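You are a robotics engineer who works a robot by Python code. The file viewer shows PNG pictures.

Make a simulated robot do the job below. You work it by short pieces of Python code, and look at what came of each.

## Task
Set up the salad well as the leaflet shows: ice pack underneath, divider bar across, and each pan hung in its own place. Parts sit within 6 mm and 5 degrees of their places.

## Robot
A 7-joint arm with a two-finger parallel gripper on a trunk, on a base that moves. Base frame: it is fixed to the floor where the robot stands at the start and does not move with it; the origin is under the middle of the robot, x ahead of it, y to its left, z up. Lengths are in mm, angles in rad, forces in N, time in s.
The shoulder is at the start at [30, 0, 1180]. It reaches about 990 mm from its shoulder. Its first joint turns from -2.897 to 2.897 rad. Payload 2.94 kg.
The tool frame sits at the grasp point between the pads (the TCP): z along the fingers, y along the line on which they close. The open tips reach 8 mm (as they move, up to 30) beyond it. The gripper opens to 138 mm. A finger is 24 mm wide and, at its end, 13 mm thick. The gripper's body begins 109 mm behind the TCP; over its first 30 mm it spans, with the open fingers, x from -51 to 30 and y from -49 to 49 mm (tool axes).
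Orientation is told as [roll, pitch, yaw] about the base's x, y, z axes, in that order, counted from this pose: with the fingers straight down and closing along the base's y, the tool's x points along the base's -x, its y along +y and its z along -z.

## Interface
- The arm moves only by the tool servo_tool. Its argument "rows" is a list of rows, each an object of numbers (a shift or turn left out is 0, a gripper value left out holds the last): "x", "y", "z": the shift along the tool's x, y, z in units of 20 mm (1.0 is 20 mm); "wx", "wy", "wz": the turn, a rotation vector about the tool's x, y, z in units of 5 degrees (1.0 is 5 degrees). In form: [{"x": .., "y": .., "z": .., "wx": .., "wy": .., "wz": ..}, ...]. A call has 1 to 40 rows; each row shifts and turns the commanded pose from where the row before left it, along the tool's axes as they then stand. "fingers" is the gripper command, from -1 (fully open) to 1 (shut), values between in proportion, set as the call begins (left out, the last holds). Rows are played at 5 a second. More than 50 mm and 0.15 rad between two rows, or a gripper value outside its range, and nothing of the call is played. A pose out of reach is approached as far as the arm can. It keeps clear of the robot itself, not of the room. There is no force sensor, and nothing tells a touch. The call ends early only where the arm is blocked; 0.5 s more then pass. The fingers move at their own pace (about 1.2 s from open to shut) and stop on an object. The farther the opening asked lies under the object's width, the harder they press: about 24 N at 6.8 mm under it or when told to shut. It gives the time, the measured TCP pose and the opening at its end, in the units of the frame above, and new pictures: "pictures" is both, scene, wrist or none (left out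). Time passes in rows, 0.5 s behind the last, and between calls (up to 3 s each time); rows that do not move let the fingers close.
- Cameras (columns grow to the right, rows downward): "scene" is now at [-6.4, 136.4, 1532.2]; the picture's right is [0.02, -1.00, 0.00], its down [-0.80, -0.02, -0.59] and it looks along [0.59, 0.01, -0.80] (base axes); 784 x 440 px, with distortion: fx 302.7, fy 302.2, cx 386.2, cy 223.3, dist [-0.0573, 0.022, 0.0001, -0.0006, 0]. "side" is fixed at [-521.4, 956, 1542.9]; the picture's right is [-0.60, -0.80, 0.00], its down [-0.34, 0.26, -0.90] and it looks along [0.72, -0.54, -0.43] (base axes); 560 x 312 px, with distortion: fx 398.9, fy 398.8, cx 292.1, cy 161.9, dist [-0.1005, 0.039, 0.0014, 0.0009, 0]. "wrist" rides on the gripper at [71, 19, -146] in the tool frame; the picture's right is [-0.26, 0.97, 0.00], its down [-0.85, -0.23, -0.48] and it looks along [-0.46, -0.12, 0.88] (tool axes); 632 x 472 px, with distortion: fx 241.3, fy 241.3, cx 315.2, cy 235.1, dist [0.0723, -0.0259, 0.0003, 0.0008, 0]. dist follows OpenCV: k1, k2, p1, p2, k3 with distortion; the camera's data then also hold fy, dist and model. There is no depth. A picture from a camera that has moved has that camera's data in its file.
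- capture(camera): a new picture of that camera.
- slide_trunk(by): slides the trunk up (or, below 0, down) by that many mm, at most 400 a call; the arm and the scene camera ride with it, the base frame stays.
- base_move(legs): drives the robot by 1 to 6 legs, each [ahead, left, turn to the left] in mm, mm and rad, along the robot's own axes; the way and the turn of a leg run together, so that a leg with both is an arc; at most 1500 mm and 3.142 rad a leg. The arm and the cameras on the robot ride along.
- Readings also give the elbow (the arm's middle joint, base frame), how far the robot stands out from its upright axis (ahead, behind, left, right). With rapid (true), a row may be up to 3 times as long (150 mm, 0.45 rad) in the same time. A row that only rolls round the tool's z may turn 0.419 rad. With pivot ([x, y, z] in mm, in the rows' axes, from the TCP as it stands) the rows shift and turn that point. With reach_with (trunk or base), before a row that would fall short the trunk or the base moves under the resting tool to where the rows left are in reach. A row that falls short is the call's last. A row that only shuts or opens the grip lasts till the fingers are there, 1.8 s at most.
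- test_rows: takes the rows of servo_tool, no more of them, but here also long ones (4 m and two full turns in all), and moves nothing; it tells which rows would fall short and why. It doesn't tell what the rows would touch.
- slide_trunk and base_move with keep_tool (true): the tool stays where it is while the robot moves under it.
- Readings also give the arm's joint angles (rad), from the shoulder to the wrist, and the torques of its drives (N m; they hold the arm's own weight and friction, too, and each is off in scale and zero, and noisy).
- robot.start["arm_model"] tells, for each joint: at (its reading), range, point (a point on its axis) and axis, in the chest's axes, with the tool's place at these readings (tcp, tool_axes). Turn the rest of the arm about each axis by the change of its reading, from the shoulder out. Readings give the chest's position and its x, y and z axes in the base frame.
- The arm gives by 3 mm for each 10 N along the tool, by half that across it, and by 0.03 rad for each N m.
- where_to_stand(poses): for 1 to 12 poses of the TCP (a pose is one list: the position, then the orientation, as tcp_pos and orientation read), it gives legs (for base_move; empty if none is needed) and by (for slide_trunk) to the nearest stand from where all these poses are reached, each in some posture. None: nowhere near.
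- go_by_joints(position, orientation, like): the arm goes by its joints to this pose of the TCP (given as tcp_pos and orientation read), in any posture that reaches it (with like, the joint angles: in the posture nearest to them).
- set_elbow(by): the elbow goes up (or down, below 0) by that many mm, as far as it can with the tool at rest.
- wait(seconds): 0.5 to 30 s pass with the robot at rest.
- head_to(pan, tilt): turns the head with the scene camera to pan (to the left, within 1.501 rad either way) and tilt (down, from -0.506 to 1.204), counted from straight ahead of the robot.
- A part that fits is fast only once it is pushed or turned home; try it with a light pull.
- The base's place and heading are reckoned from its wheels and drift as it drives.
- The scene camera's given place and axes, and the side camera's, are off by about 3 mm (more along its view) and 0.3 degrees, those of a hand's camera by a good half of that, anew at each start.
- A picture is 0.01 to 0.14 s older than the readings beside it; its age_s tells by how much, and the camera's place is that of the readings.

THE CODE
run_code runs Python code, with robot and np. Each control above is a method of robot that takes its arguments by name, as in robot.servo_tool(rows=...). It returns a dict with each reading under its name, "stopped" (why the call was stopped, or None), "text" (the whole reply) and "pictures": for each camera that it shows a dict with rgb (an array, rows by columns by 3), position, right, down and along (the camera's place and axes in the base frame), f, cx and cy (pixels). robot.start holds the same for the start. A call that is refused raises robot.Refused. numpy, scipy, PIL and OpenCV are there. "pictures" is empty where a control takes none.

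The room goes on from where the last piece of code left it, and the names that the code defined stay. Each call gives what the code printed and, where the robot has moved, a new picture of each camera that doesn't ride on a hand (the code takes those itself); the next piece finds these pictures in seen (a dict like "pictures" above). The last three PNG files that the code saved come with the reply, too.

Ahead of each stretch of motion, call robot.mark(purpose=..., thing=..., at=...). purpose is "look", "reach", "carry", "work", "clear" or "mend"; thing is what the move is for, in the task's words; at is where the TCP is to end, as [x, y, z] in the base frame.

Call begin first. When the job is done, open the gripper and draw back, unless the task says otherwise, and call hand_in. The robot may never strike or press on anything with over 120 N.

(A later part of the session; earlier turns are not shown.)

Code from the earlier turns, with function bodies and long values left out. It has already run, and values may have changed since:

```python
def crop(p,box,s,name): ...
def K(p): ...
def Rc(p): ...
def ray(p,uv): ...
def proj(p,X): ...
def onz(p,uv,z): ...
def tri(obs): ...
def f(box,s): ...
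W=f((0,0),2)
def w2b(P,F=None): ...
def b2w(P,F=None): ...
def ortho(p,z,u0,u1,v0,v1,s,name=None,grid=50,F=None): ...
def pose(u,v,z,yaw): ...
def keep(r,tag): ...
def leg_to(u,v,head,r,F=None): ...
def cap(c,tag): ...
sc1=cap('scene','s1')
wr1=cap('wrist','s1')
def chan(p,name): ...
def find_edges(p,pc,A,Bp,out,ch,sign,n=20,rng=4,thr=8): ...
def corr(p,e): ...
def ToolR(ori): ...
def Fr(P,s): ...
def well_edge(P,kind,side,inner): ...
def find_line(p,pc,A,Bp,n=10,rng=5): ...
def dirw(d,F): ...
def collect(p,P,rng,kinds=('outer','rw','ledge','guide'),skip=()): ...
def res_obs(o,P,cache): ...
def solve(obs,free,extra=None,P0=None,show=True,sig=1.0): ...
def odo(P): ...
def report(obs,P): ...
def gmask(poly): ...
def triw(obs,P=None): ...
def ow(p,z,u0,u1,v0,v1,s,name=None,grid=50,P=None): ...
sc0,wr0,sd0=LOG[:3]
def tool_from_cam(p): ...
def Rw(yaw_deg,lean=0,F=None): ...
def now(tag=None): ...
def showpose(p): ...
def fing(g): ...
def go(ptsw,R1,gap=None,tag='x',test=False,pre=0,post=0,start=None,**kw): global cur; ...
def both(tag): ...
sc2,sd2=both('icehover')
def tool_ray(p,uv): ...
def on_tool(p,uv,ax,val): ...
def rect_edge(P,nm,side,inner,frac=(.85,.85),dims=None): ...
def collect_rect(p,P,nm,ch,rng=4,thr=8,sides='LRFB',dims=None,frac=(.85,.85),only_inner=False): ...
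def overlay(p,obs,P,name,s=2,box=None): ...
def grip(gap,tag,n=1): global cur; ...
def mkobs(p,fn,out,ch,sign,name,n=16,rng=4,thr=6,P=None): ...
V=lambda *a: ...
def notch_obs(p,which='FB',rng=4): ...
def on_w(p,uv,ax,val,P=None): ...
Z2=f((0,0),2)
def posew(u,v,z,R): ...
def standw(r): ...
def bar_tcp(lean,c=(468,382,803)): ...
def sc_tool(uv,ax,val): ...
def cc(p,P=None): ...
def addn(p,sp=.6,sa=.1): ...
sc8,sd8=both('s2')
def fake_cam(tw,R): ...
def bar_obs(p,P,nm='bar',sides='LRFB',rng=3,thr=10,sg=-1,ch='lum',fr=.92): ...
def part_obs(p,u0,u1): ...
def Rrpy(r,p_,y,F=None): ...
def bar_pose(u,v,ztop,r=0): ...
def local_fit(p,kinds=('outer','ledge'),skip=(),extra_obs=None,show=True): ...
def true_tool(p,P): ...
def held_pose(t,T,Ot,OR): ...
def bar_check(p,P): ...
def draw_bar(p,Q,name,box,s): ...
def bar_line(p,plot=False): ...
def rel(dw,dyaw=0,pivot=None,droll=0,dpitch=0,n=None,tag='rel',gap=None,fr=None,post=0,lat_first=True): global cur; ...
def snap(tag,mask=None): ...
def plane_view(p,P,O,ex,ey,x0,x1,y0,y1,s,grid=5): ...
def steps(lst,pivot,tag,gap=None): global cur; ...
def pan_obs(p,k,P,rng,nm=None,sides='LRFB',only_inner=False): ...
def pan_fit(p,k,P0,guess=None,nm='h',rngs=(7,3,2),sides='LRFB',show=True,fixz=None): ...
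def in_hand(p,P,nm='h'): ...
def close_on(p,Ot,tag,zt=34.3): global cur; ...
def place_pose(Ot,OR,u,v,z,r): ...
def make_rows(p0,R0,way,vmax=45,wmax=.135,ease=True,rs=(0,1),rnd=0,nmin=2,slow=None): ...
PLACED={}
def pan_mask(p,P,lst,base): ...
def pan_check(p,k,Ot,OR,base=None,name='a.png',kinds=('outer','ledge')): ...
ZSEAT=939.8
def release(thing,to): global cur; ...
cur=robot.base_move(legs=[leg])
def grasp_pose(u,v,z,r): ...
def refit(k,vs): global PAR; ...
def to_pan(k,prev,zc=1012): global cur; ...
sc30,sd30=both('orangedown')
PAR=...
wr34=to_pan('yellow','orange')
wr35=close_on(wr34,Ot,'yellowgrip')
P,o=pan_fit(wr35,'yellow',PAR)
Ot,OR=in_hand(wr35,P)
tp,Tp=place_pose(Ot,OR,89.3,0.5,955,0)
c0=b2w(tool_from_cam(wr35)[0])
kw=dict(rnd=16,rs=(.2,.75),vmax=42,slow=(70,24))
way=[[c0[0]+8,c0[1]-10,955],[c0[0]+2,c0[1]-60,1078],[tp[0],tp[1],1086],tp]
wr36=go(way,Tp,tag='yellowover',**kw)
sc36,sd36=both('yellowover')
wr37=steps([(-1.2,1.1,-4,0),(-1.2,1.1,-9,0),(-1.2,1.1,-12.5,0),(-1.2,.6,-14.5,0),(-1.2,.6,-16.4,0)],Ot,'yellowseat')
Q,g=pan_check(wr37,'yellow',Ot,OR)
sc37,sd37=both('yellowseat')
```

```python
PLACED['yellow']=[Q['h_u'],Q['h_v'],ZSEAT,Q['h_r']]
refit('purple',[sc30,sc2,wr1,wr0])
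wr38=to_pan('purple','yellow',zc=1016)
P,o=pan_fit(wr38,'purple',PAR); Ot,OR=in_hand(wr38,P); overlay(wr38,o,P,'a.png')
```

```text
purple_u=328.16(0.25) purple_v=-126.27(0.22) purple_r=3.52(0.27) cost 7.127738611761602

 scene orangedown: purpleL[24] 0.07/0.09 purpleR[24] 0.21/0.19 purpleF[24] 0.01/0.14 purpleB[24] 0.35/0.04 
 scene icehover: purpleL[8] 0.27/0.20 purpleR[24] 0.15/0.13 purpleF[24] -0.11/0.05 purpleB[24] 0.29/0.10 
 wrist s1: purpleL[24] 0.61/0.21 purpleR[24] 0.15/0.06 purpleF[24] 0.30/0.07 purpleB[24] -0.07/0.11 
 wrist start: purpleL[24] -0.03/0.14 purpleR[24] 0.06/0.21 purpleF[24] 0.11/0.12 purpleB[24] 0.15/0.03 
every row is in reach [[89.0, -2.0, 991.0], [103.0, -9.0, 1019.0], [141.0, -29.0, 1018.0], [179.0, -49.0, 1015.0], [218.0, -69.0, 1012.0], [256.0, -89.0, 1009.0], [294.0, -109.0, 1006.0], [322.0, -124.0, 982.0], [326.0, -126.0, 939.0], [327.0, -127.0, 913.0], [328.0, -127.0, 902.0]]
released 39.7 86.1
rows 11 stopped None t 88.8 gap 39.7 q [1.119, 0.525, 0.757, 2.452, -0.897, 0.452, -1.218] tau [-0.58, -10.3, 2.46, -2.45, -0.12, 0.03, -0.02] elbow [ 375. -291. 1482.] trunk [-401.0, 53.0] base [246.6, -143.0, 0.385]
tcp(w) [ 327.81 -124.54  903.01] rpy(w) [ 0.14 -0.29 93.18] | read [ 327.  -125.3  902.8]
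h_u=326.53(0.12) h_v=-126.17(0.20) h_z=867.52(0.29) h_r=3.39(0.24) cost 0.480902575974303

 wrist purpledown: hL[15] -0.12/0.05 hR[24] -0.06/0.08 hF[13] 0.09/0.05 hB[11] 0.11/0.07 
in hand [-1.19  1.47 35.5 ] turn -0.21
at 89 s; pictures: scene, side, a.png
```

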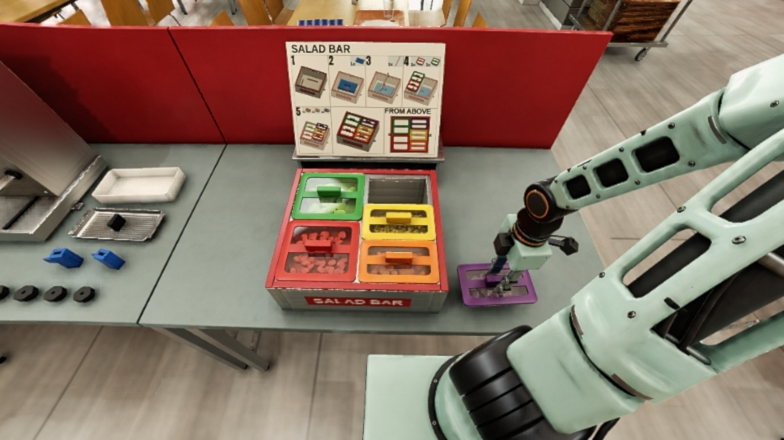

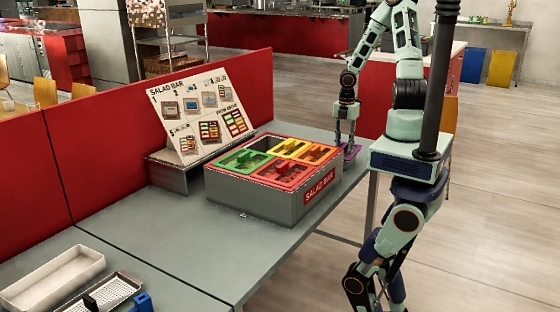

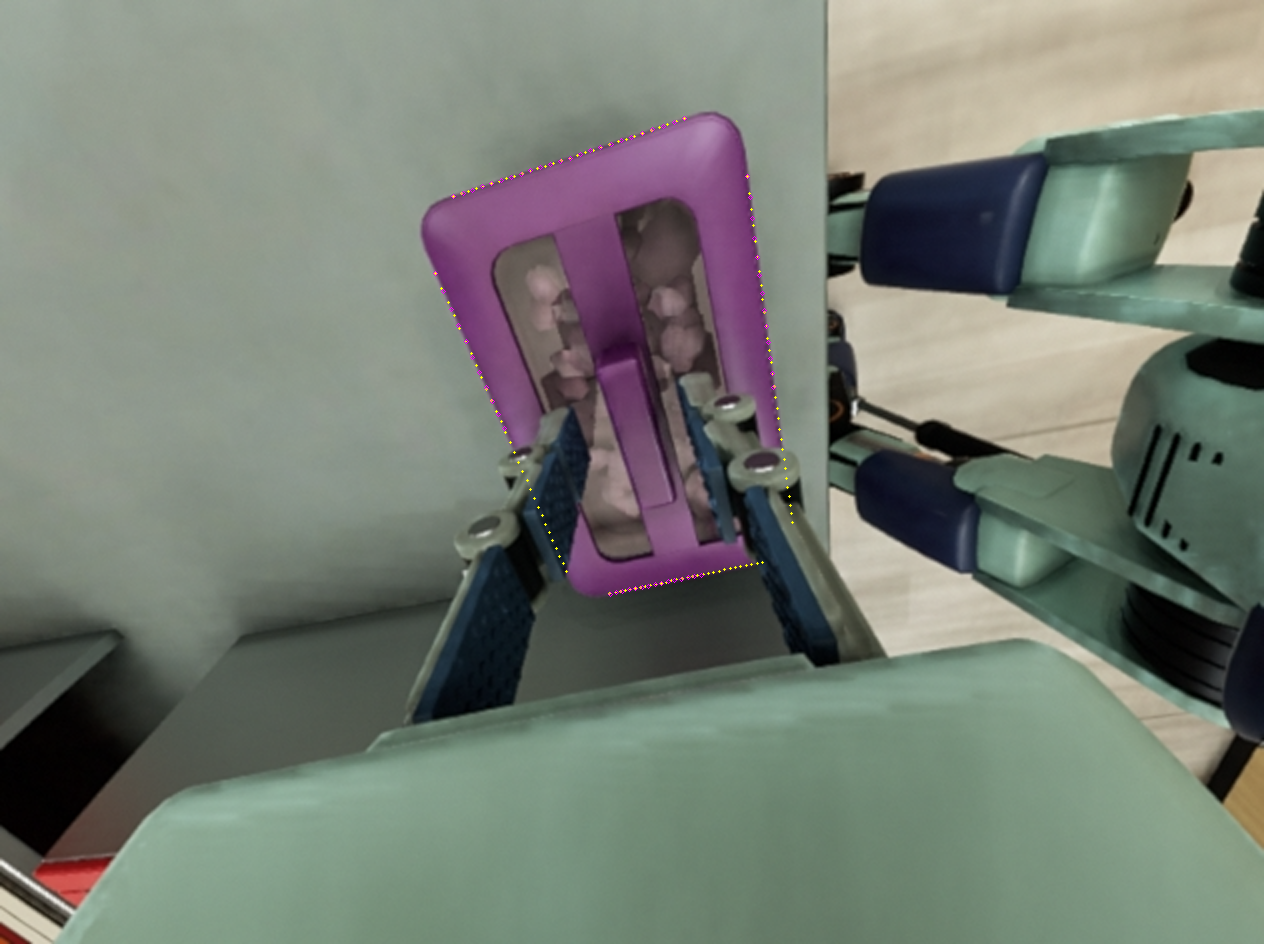

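```python
wr39=close_on(wr38,Ot,'purplegrip')
P,o=pan_fit(wr39,'purple',PAR); Ot,OR=in_hand(wr39,P)
assert 14<cur['finger_gap']<18 and abs(Ot[0])<4
tp,Tp=place_pose(Ot,OR,89.3,109.2,955,0); print(tp)
c0=b2w(tool_from_cam(wr39)[0])
way=[[c0[0],c0[1]+5,945],[c0[0]-8,c0[1]+90,1088],[tp[0],tp[1],1092],tp]
kw=dict(rnd=16,rs=(.2,.75),vmax=42,slow=(70,24))
go(way,Tp,test=True,**kw)
robot.mark(purpose='carry',thing='purple pan',at=w2b(tp-V(0,0,15)).round(1).tolist())
wr40=go(way,Tp,tag='purpleover',**kw)
Q,g=pan_check(wr40,'purple',Ot,OR)
sc40,sd40=both('purpleover'); crop(sd40,(190,110,360,230),8,'c.png')
```

```text
stopped None t 89.4 gap 15.9 tau [-0.24, -9.92, 2.53, -3.07, -0.15, -0.21, -0.08]
tcp(w) [ 328.67 -127.91  900.55] rpy(w) [ 0.11 -0.23 93.82] | read [ 328.  -126.9  902.1]
h_u=326.22(0.12) h_v=-126.93(0.16) h_z=865.56(0.30) h_r=3.73(0.20) cost 0.5000619764617364

 wrist purplegrip: hL[11] -0.12/0.08 hR[24] -0.06/0.09 hF[23] 0.09/0.13 hB[14] 0.10/0.09 
in hand [-2.24 -1.21 34.99] turn 0.09
[ 91.67896321 108.06493915 989.98446034]
18 every row is in reach
[[329.0, -126.0, 916.0], [328.0, -119.0, 947.0], [327.0, -101.0, 982.0], [325.0, -80.0, 1017.0], [323.0, -60.0, 1051.0], [316.0, -38.0, 1082.0], [285.0, -15.0, 1089.0], [251.0, 6.0, 1089.0], [218.0, 28.0, 1090.0], [184.0, 49.0, 1090.0], [151.0, 70.0, 1091.0], [117.0, 92.0, 1091.0], [94.0, 107.0, 1079.0], [92.0, 108.0, 1055.0], [92.0, 108.0, 1032.0], [92.0, 108.0, 1009.0], [92.0, 108.0, 996.0], [92.0, 108.0, 990.0]]
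rows 18 stopped None t 93.6 gap 15.9 q [0.393, 0.785, 0.881, 1.667, -0.689, 1.028, -0.853] tau [0.32, -18.5, 6.42, -6.52, 0.0, -0.01, -0.07] elbow [ 281. -144. 1420.] trunk [-401.0, 53.0] base [246.6, -143.0, 0.385]
tcp(w) [ 91.84 109.55 989.9 ] rpy(w) [-0.08 -0.06 89.87] | read [ 91.1 109.1 990.1]
n96_0=0.67(1.26) n96_1=-0.31(1.10) n96_2=-0.24(0.81) n96_3=0.01(0.21) n96_4=-0.02(0.19) n96_5=0.05(0.16) cost 0.5291365270683287

 wrist purpleover: outerR[11] 0.01/0.10 outerF[4] -0.03/0.02 outerB[9] -0.01/0.13 
by grip [ 89.8  110.12 954.97  -0.28] tilt [0.18 0.19]
h_u=117.61(386.80) h_v=115.85(83.62) h_z=986.09(437.72) h_r=-0.12(0.28) cost 0.04207827210997681

 wrist purpleover: hL[10] -0.00/0.07 hF[21] 0.00/0.05
at 94 s; pictures: scene, side, a.png, c.png
```

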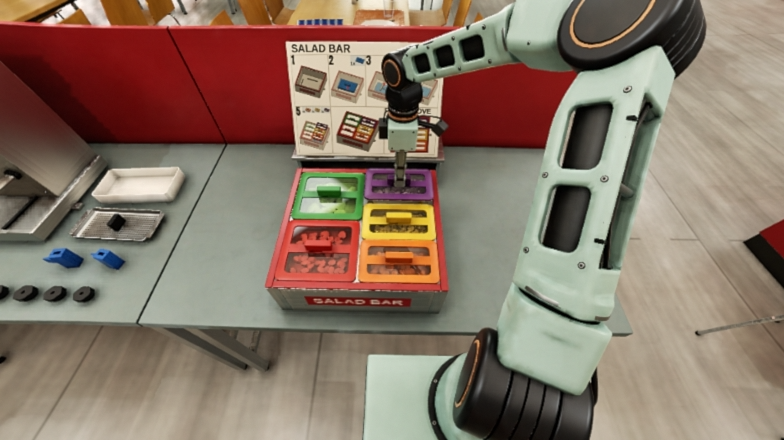

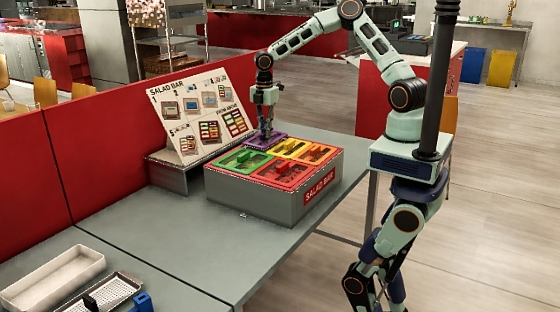

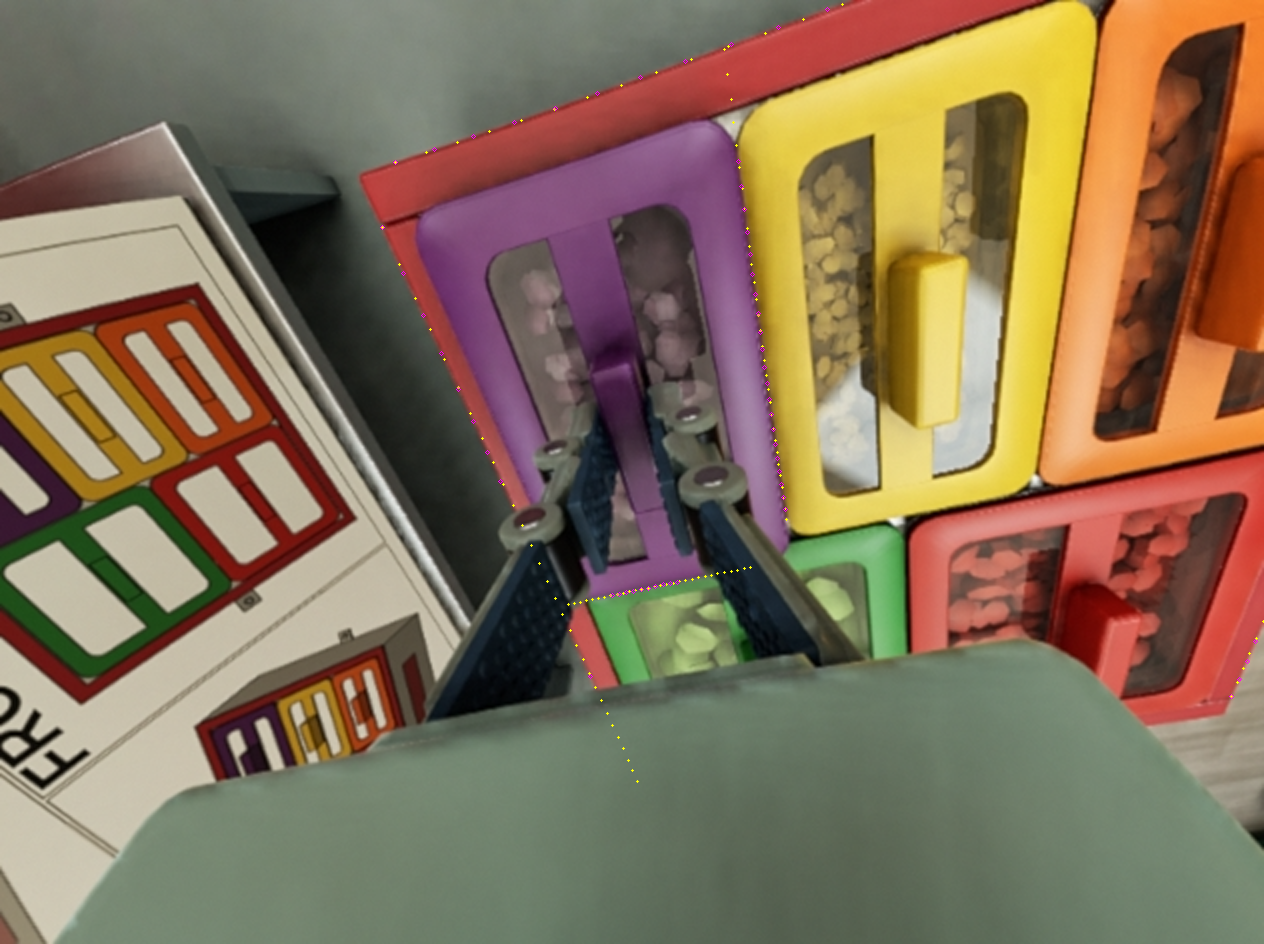

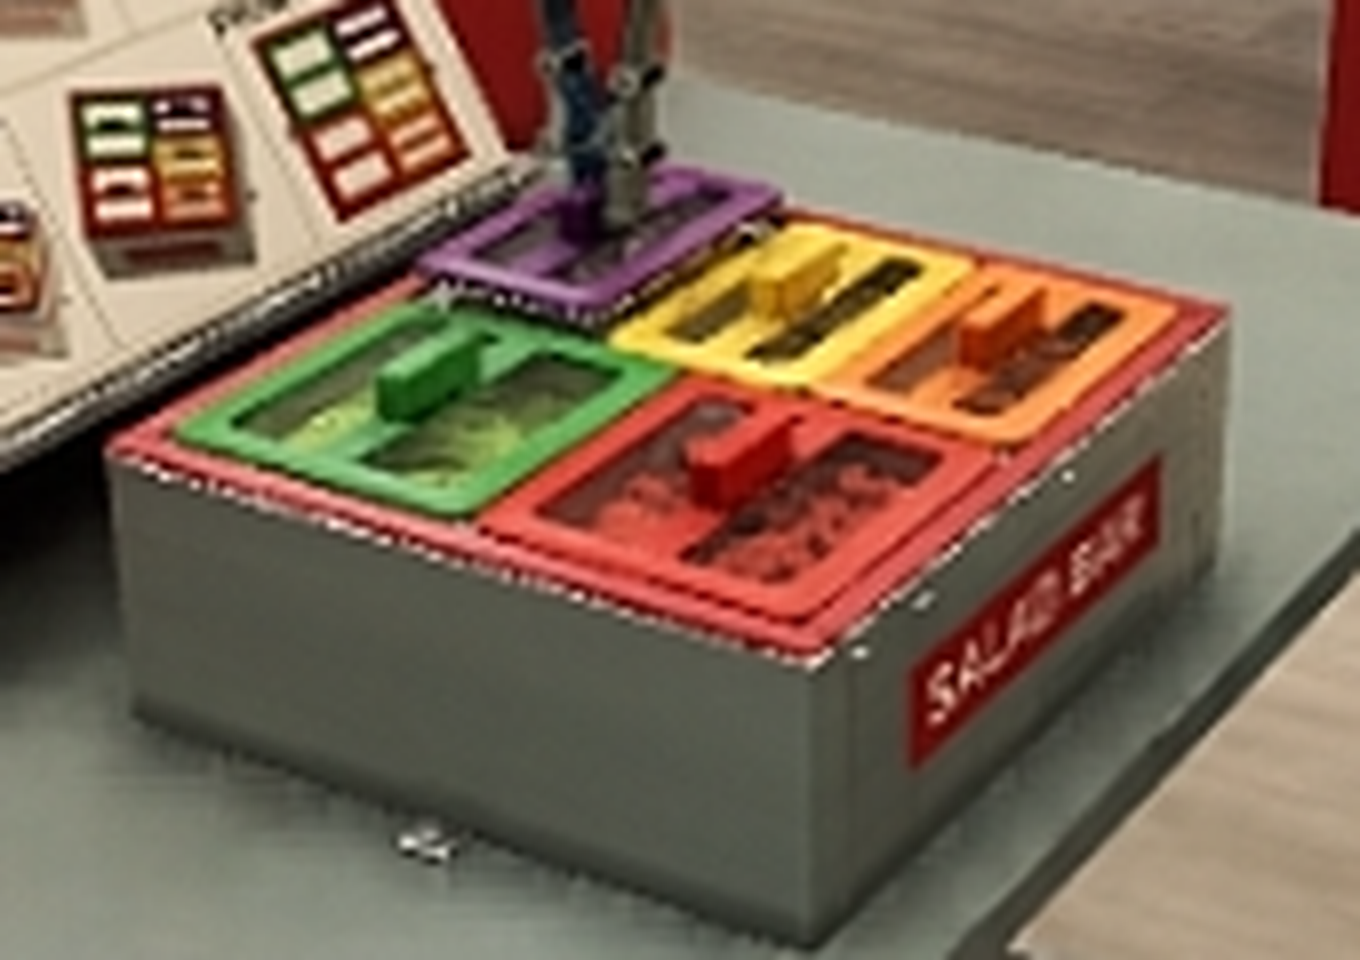

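```python
_pan_obs=pan_obs
def pan_obs(p,k,P,rng,nm=None,sides='LRFB',only_inner=False):
    if k!='purple': return _pan_obs(p,k,P,rng,nm,sides,only_inner)
    return collect_rect(p,P,nm or k,'blue',rng,7,'RB',dims='sm',frac=(.78,.7))+collect_rect(p,P,nm or k,'purple',rng,7,'LF',dims='sm',frac=(.78,.7))
Q,g=pan_check(wr40,'purple',Ot,OR)
```

```text
n96_0=0.67(1.26) n96_1=-0.31(1.10) n96_2=-0.24(0.81) n96_3=0.01(0.21) n96_4=-0.02(0.19) n96_5=0.05(0.16) cost 0.5291365270683287

 wrist purpleover: outerR[11] 0.01/0.10 outerF[4] -0.03/0.02 outerB[9] -0.01/0.13 
by grip [ 89.8  110.12 954.97  -0.28] tilt [0.18 0.19]
h_u=90.12(0.12) h_v=110.01(0.15) h_z=955.11(0.30) h_r=-0.10(0.19) cost 0.3518386662444321

 wrist purpleover: hR[24] 0.03/0.07 hB[14] -0.11/0.05 hL[11] 0.10/0.06 hF[23] -0.09/0.05
at 94 s; pictures: a.png
```

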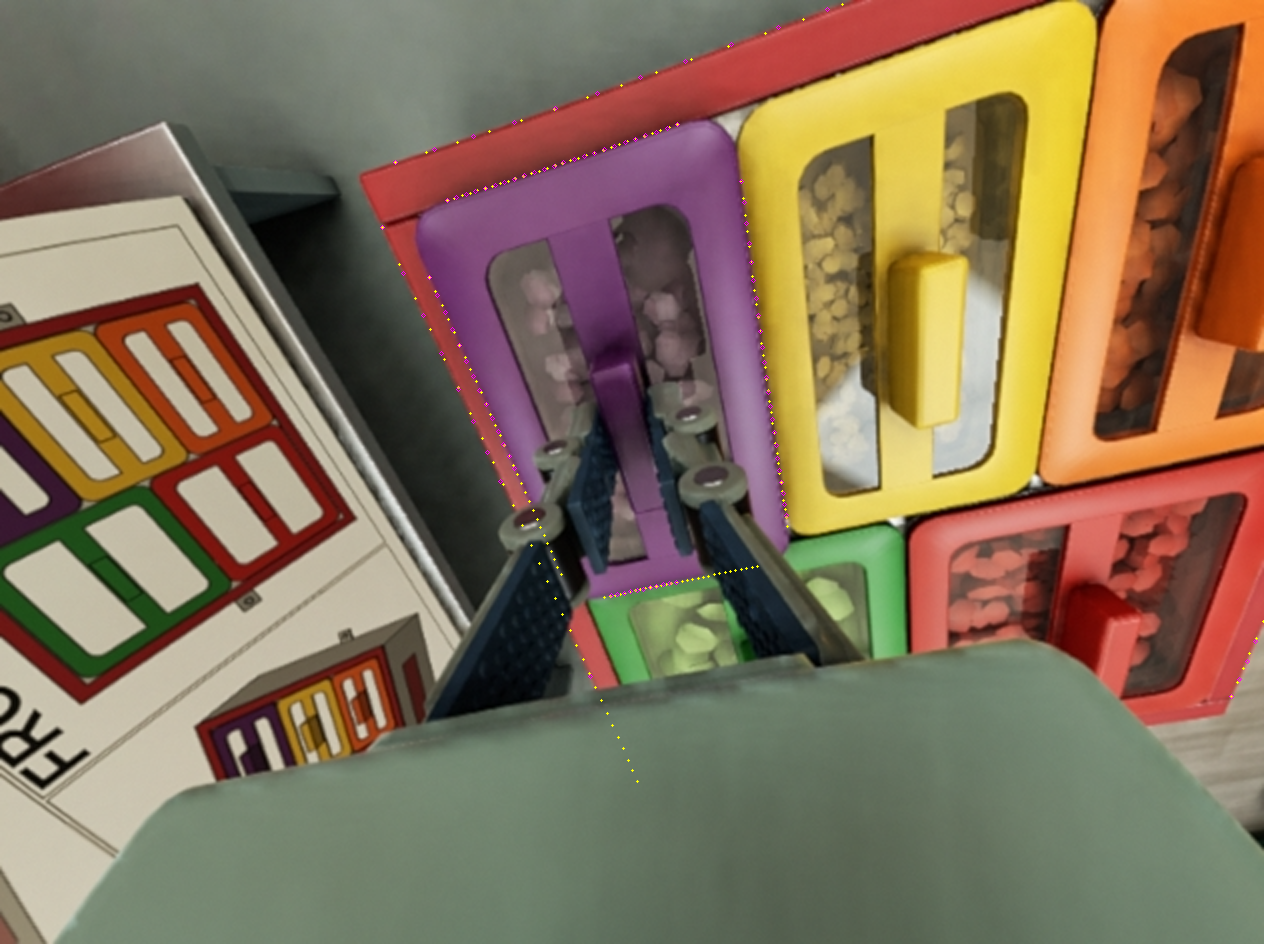

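```python
wr41=steps([(-.7,-.5,-4,0),(-.7,-.5,-9,0),(-.7,-.5,-13.5,0),(-.7,-.5,-16.8,0)],Ot,'purpleseat')
Q,g=pan_check(wr41,'purple',Ot,OR)
sc41,sd41=both('purpleseat'); crop(sd41,(190,110,360,230),8,'c.png'); crop(sc41,(300,150,460,290),8,'b.png')
```

```text
rows 4 stopped None t 94.8 gap 16.4 tau [-0.52, -13.55, 4.02, -4.84, -0.01, 0.1, -0.17]
tcp(w) [ 91.5  109.17 977.11] rpy(w) [-0.94 -0.15 89.74] | read [ 90.4 109.1 978. ]
n99_0=0.17(1.53) n99_1=0.15(1.57) n99_2=0.19(2.34) n99_3=0.02(0.23) n99_4=-0.02(0.21) n99_5=-0.00(0.17) cost 0.4772512378232998

 wrist purpleseat: outerR[10] -0.00/0.05 outerB[9] 0.03/0.10 
by grip [ 89.   110.91 942.03  -0.37] tilt [0.1  1.07]
h_u=90.40(0.13) h_v=111.43(0.16) h_z=944.14(0.33) h_r=-0.10(0.20) cost 1.4060610723502591

 wrist purpleseat: hR[24] -0.07/0.16 hB[14] 0.09/0.05 hL[11] -0.21/0.49 hF[22] 0.06/0.09
at 95 s; pictures: scene, side, a.png, c.png, b.png
```

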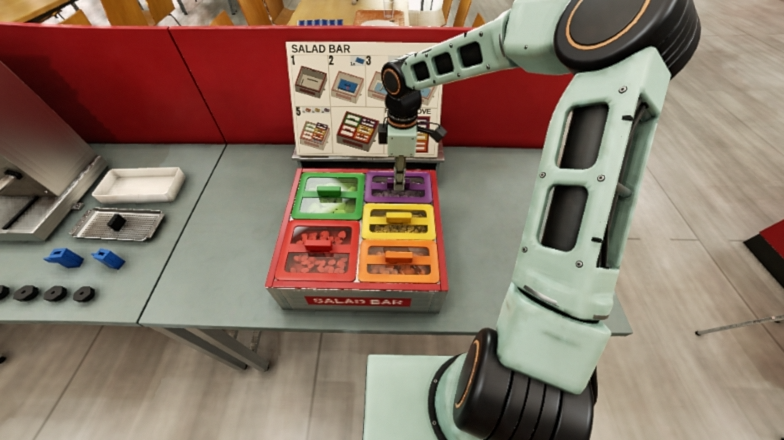

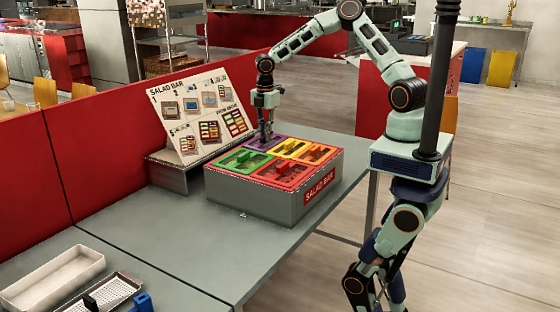

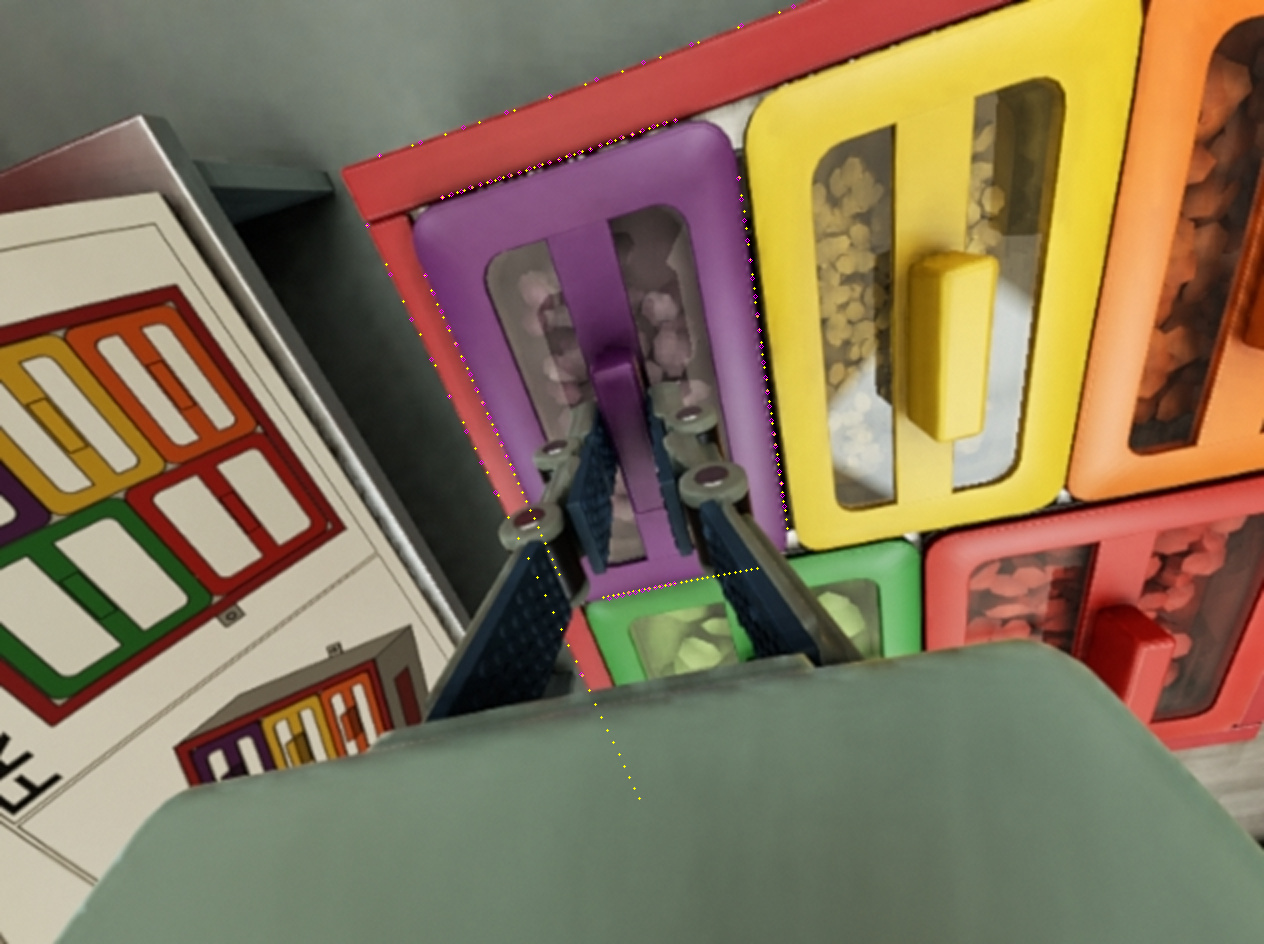

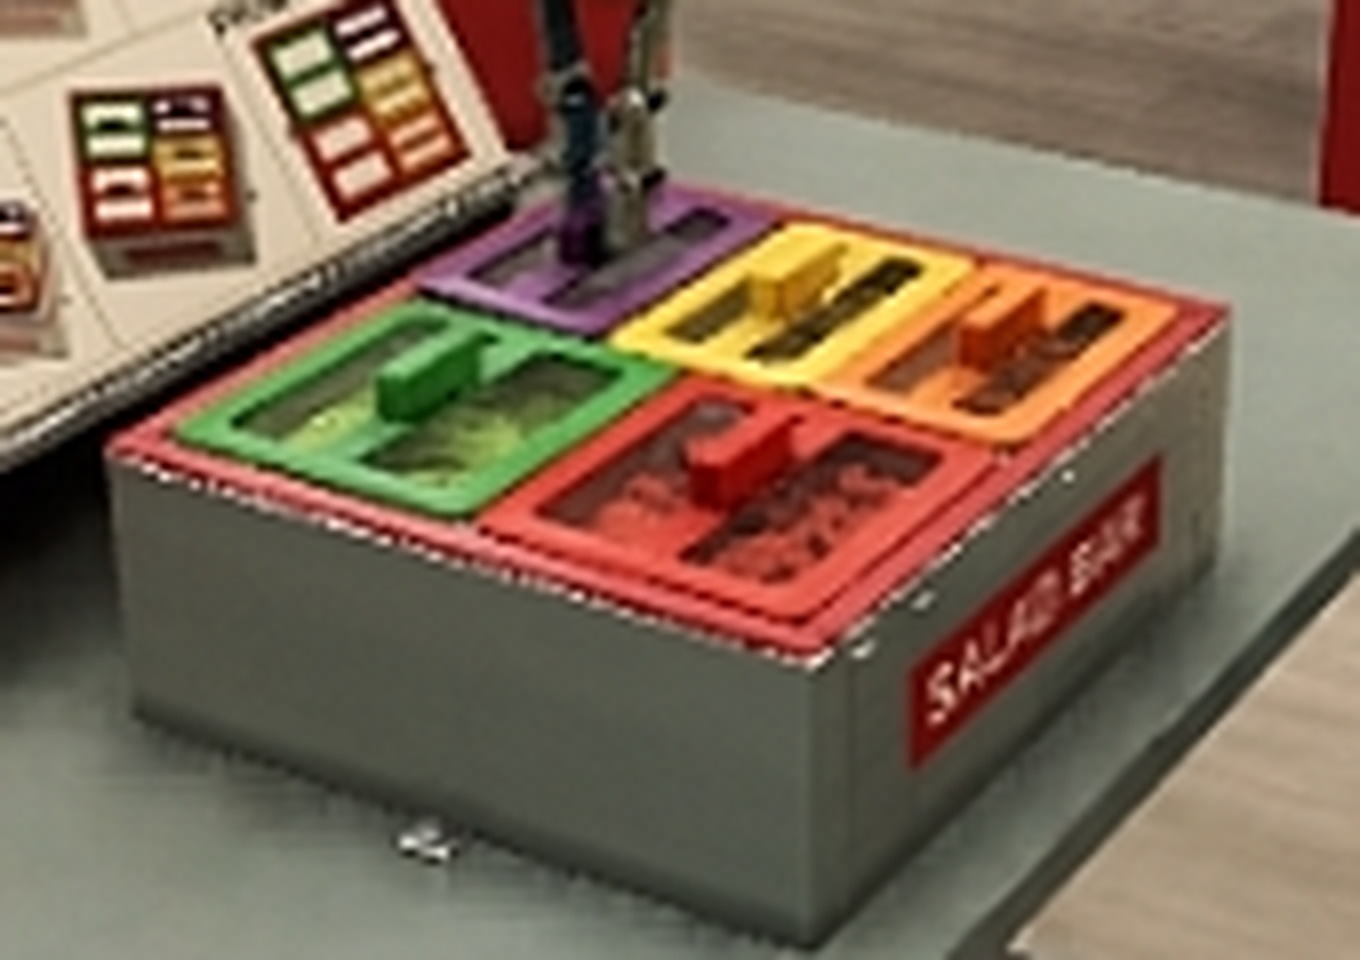

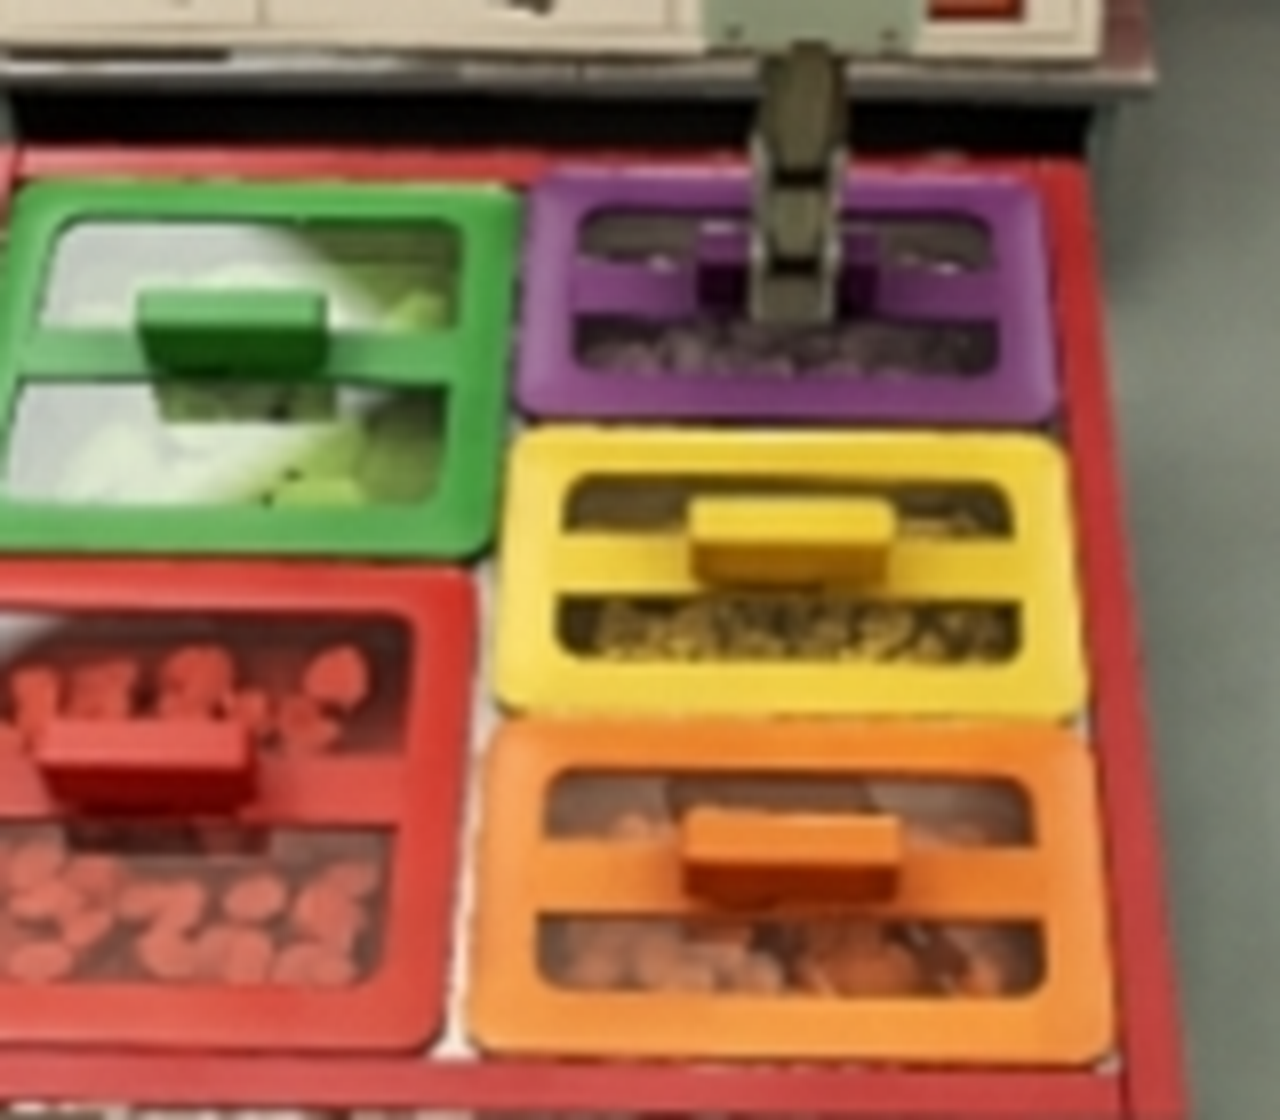

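```python
robot.mark(purpose='mend',thing='purple pan',at=w2b([91.3,107.5,974]).round(1).tolist())
wr42=steps([(0,-.8,.7,0),(0,-1.6,.7,0),(0,-1.9,.2,0)],Ot,'purpleseat2')
Q,g=pan_check(wr42,'purple',Ot,OR)
sc42,sd42=both('purpleseat2'); crop(sd42,(190,110,360,230),8,'c.png'); crop(sc42,(300,150,460,290),8,'b.png')
```

```text
rows 3 stopped None t 95.5 gap 16.4 tau [-0.01, -14.25, 4.5, -3.31, 0.52, 0.79, -0.06]
tcp(w) [ 91.57 109.04 976.95] rpy(w) [-1.04 -0.15 89.75] | read [ 90.3 109.  977.8]
n102_0=0.21(1.53) n102_1=0.18(1.57) n102_2=0.23(2.34) n102_3=0.03(0.23) n102_4=-0.01(0.21) n102_5=-0.01(0.17) cost 0.42821334392303806

 wrist purpleseat2: outerR[10] -0.01/0.06 outerB[9] 0.04/0.08 
by grip [ 89.02 110.79 941.84  -0.34] tilt [0.1  1.16]
h_u=90.42(0.13) h_v=111.42(0.16) h_z=944.05(0.34) h_r=-0.11(0.21) cost 1.6678605873888694

 wrist purpleseat2: hR[24] -0.04/0.17 hB[14] 0.08/0.07 hL[11] -0.26/0.58 hF[22] 0.07/0.11
at 96 s; pictures: scene, side, a.png, c.png, b.png
```

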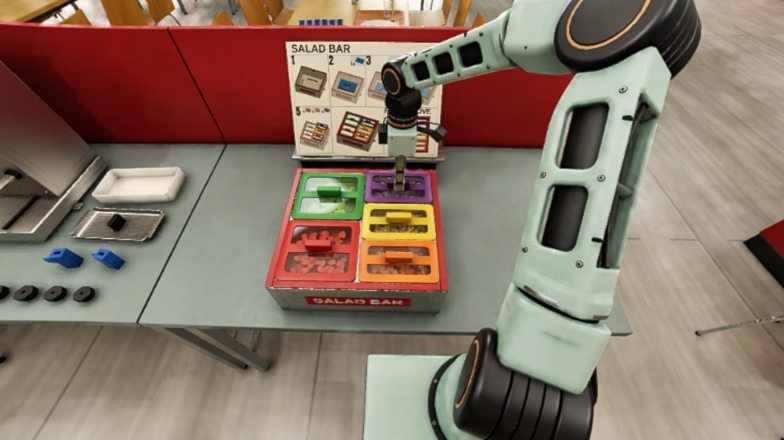

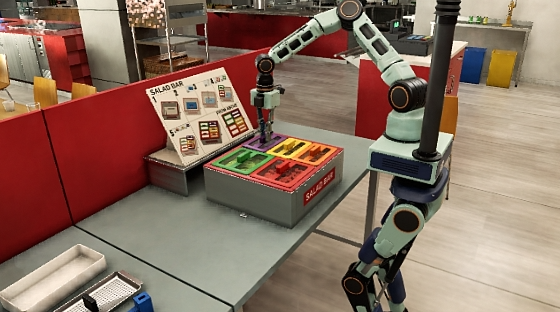

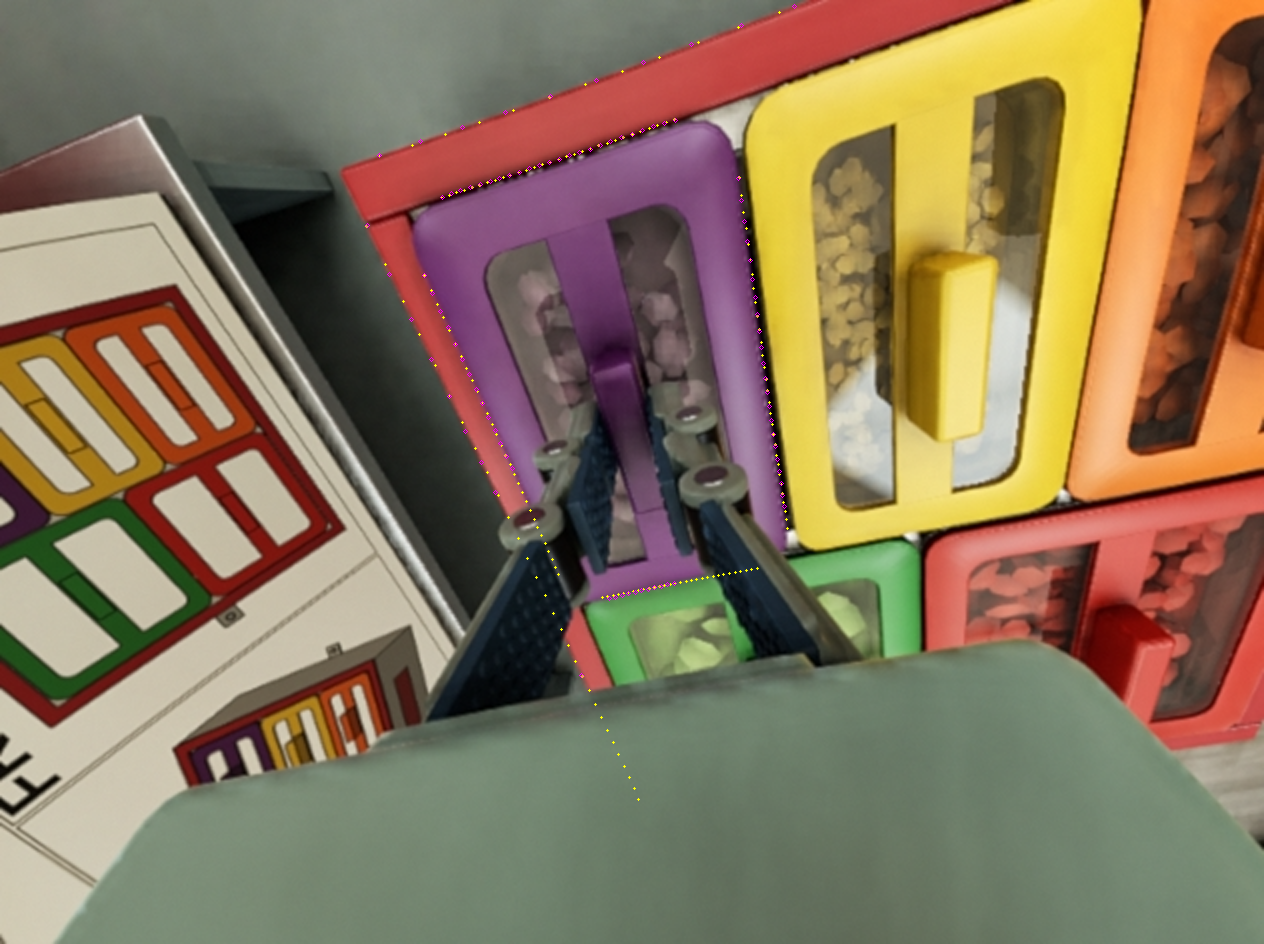

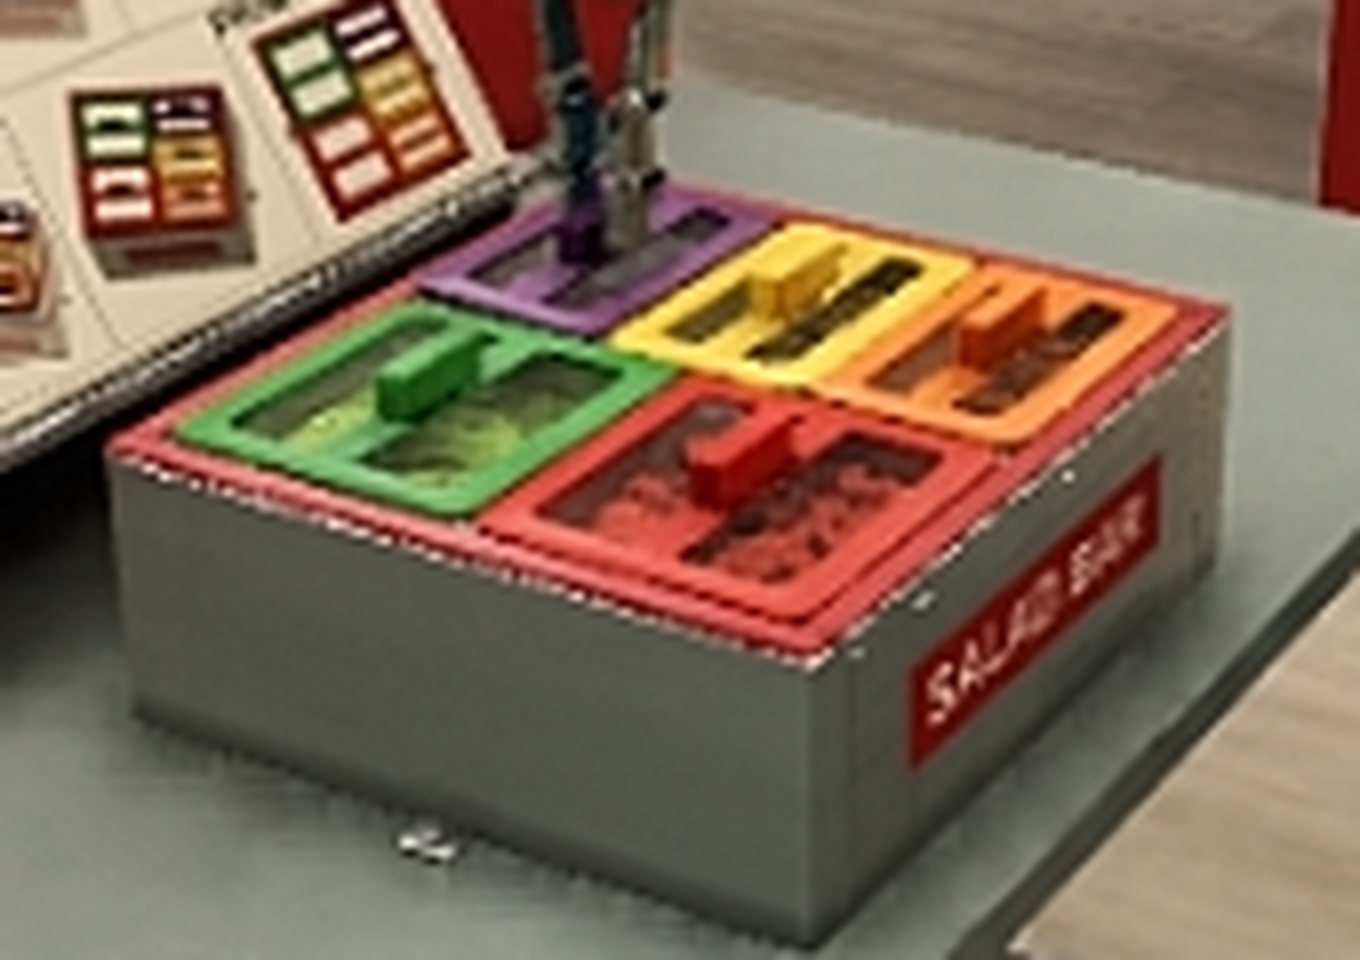

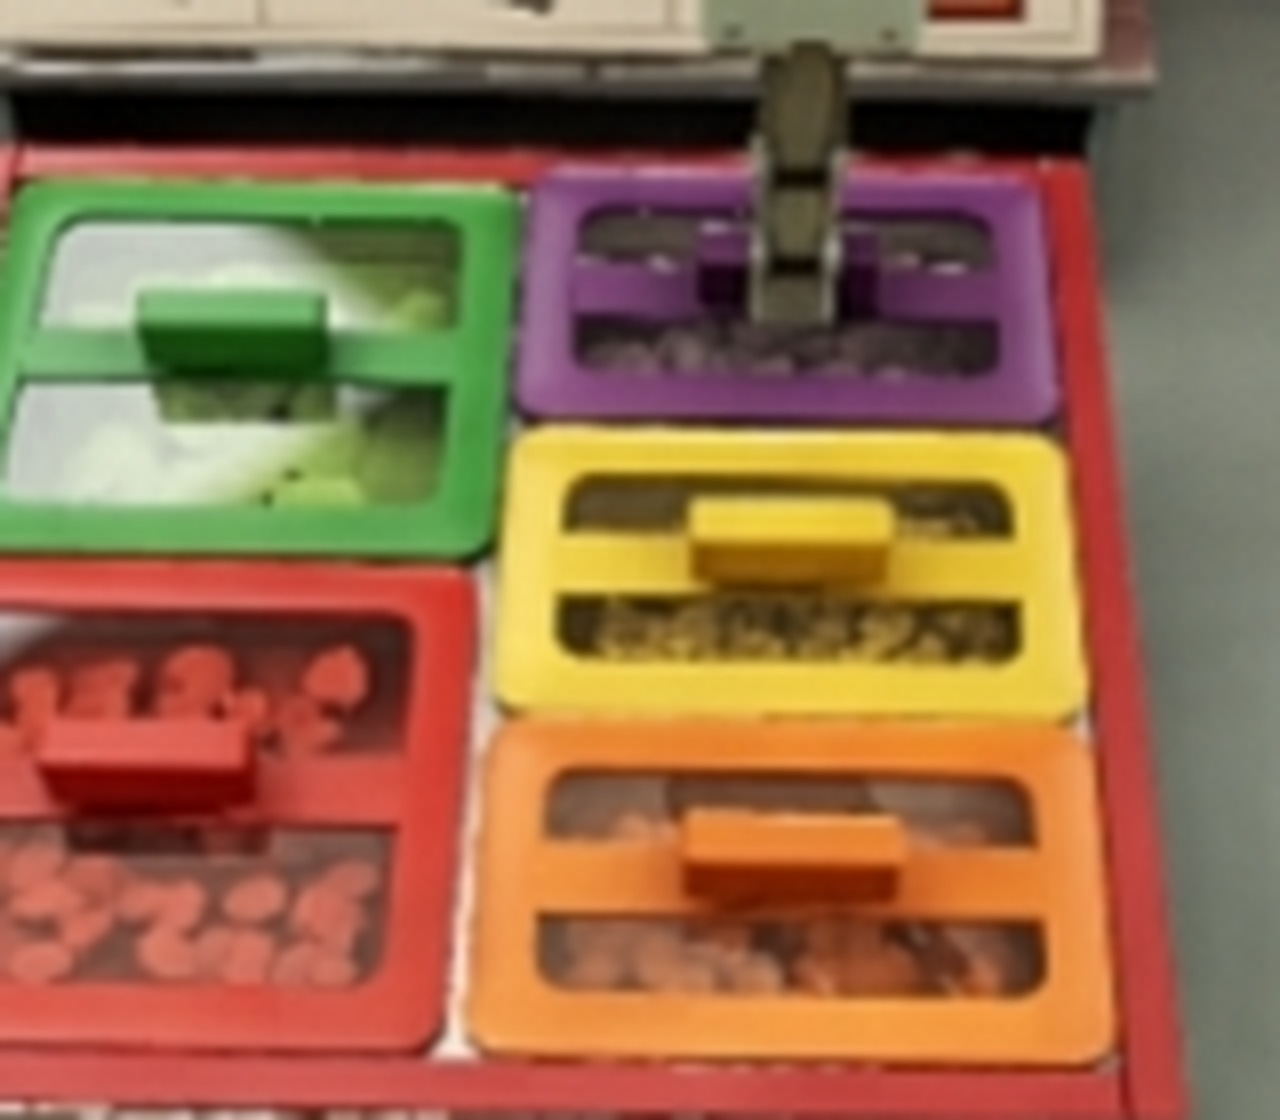

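```python
wr43=steps([(0,0,2,0),(0,0,3.2,0),(0,0,3.2,0),(0,.2,1.5,0),(0,.3,0,0)],Ot,'purpleseat3')
Q,g=pan_check(wr43,'purple',Ot,OR)
sc43,sd43=both('purpleseat3'); crop(sd43,(190,110,360,230),8,'c.png'); crop(sc43,(300,150,460,290),8,'b.png')
```

```text
rows 5 stopped None t 96.6 gap 15.9 tau [-0.54, -17.27, 5.56, -6.33, -0.01, -0.04, -0.1]
tcp(w) [ 90.39 109.09 975.04] rpy(w) [-0.   -0.11 89.82] | read [ 91.4 109.7 974.9]
n105_0=0.59(1.56) n105_1=-0.97(1.57) n105_2=-0.23(2.33) n105_3=0.06(0.23) n105_4=-0.02(0.21) n105_5=0.01(0.18) cost 0.6051400412024655

 wrist purpleseat3: outerR[10] 0.00/0.09 outerB[8] -0.02/0.12 
by grip [ 89.07 109.51 939.71  -0.29] tilt [0.18 0.12]
h_u=90.61(0.13) h_v=109.45(0.16) h_z=942.17(0.30) h_r=-0.05(0.20) cost 0.8115030707562063

 wrist purpleseat3: hR[24] 0.00/0.16 hB[14] -0.06/0.11 hL[11] 0.07/0.06 hF[23] -0.08/0.11
at 97 s; pictures: scene, side, a.png, c.png, b.png
```

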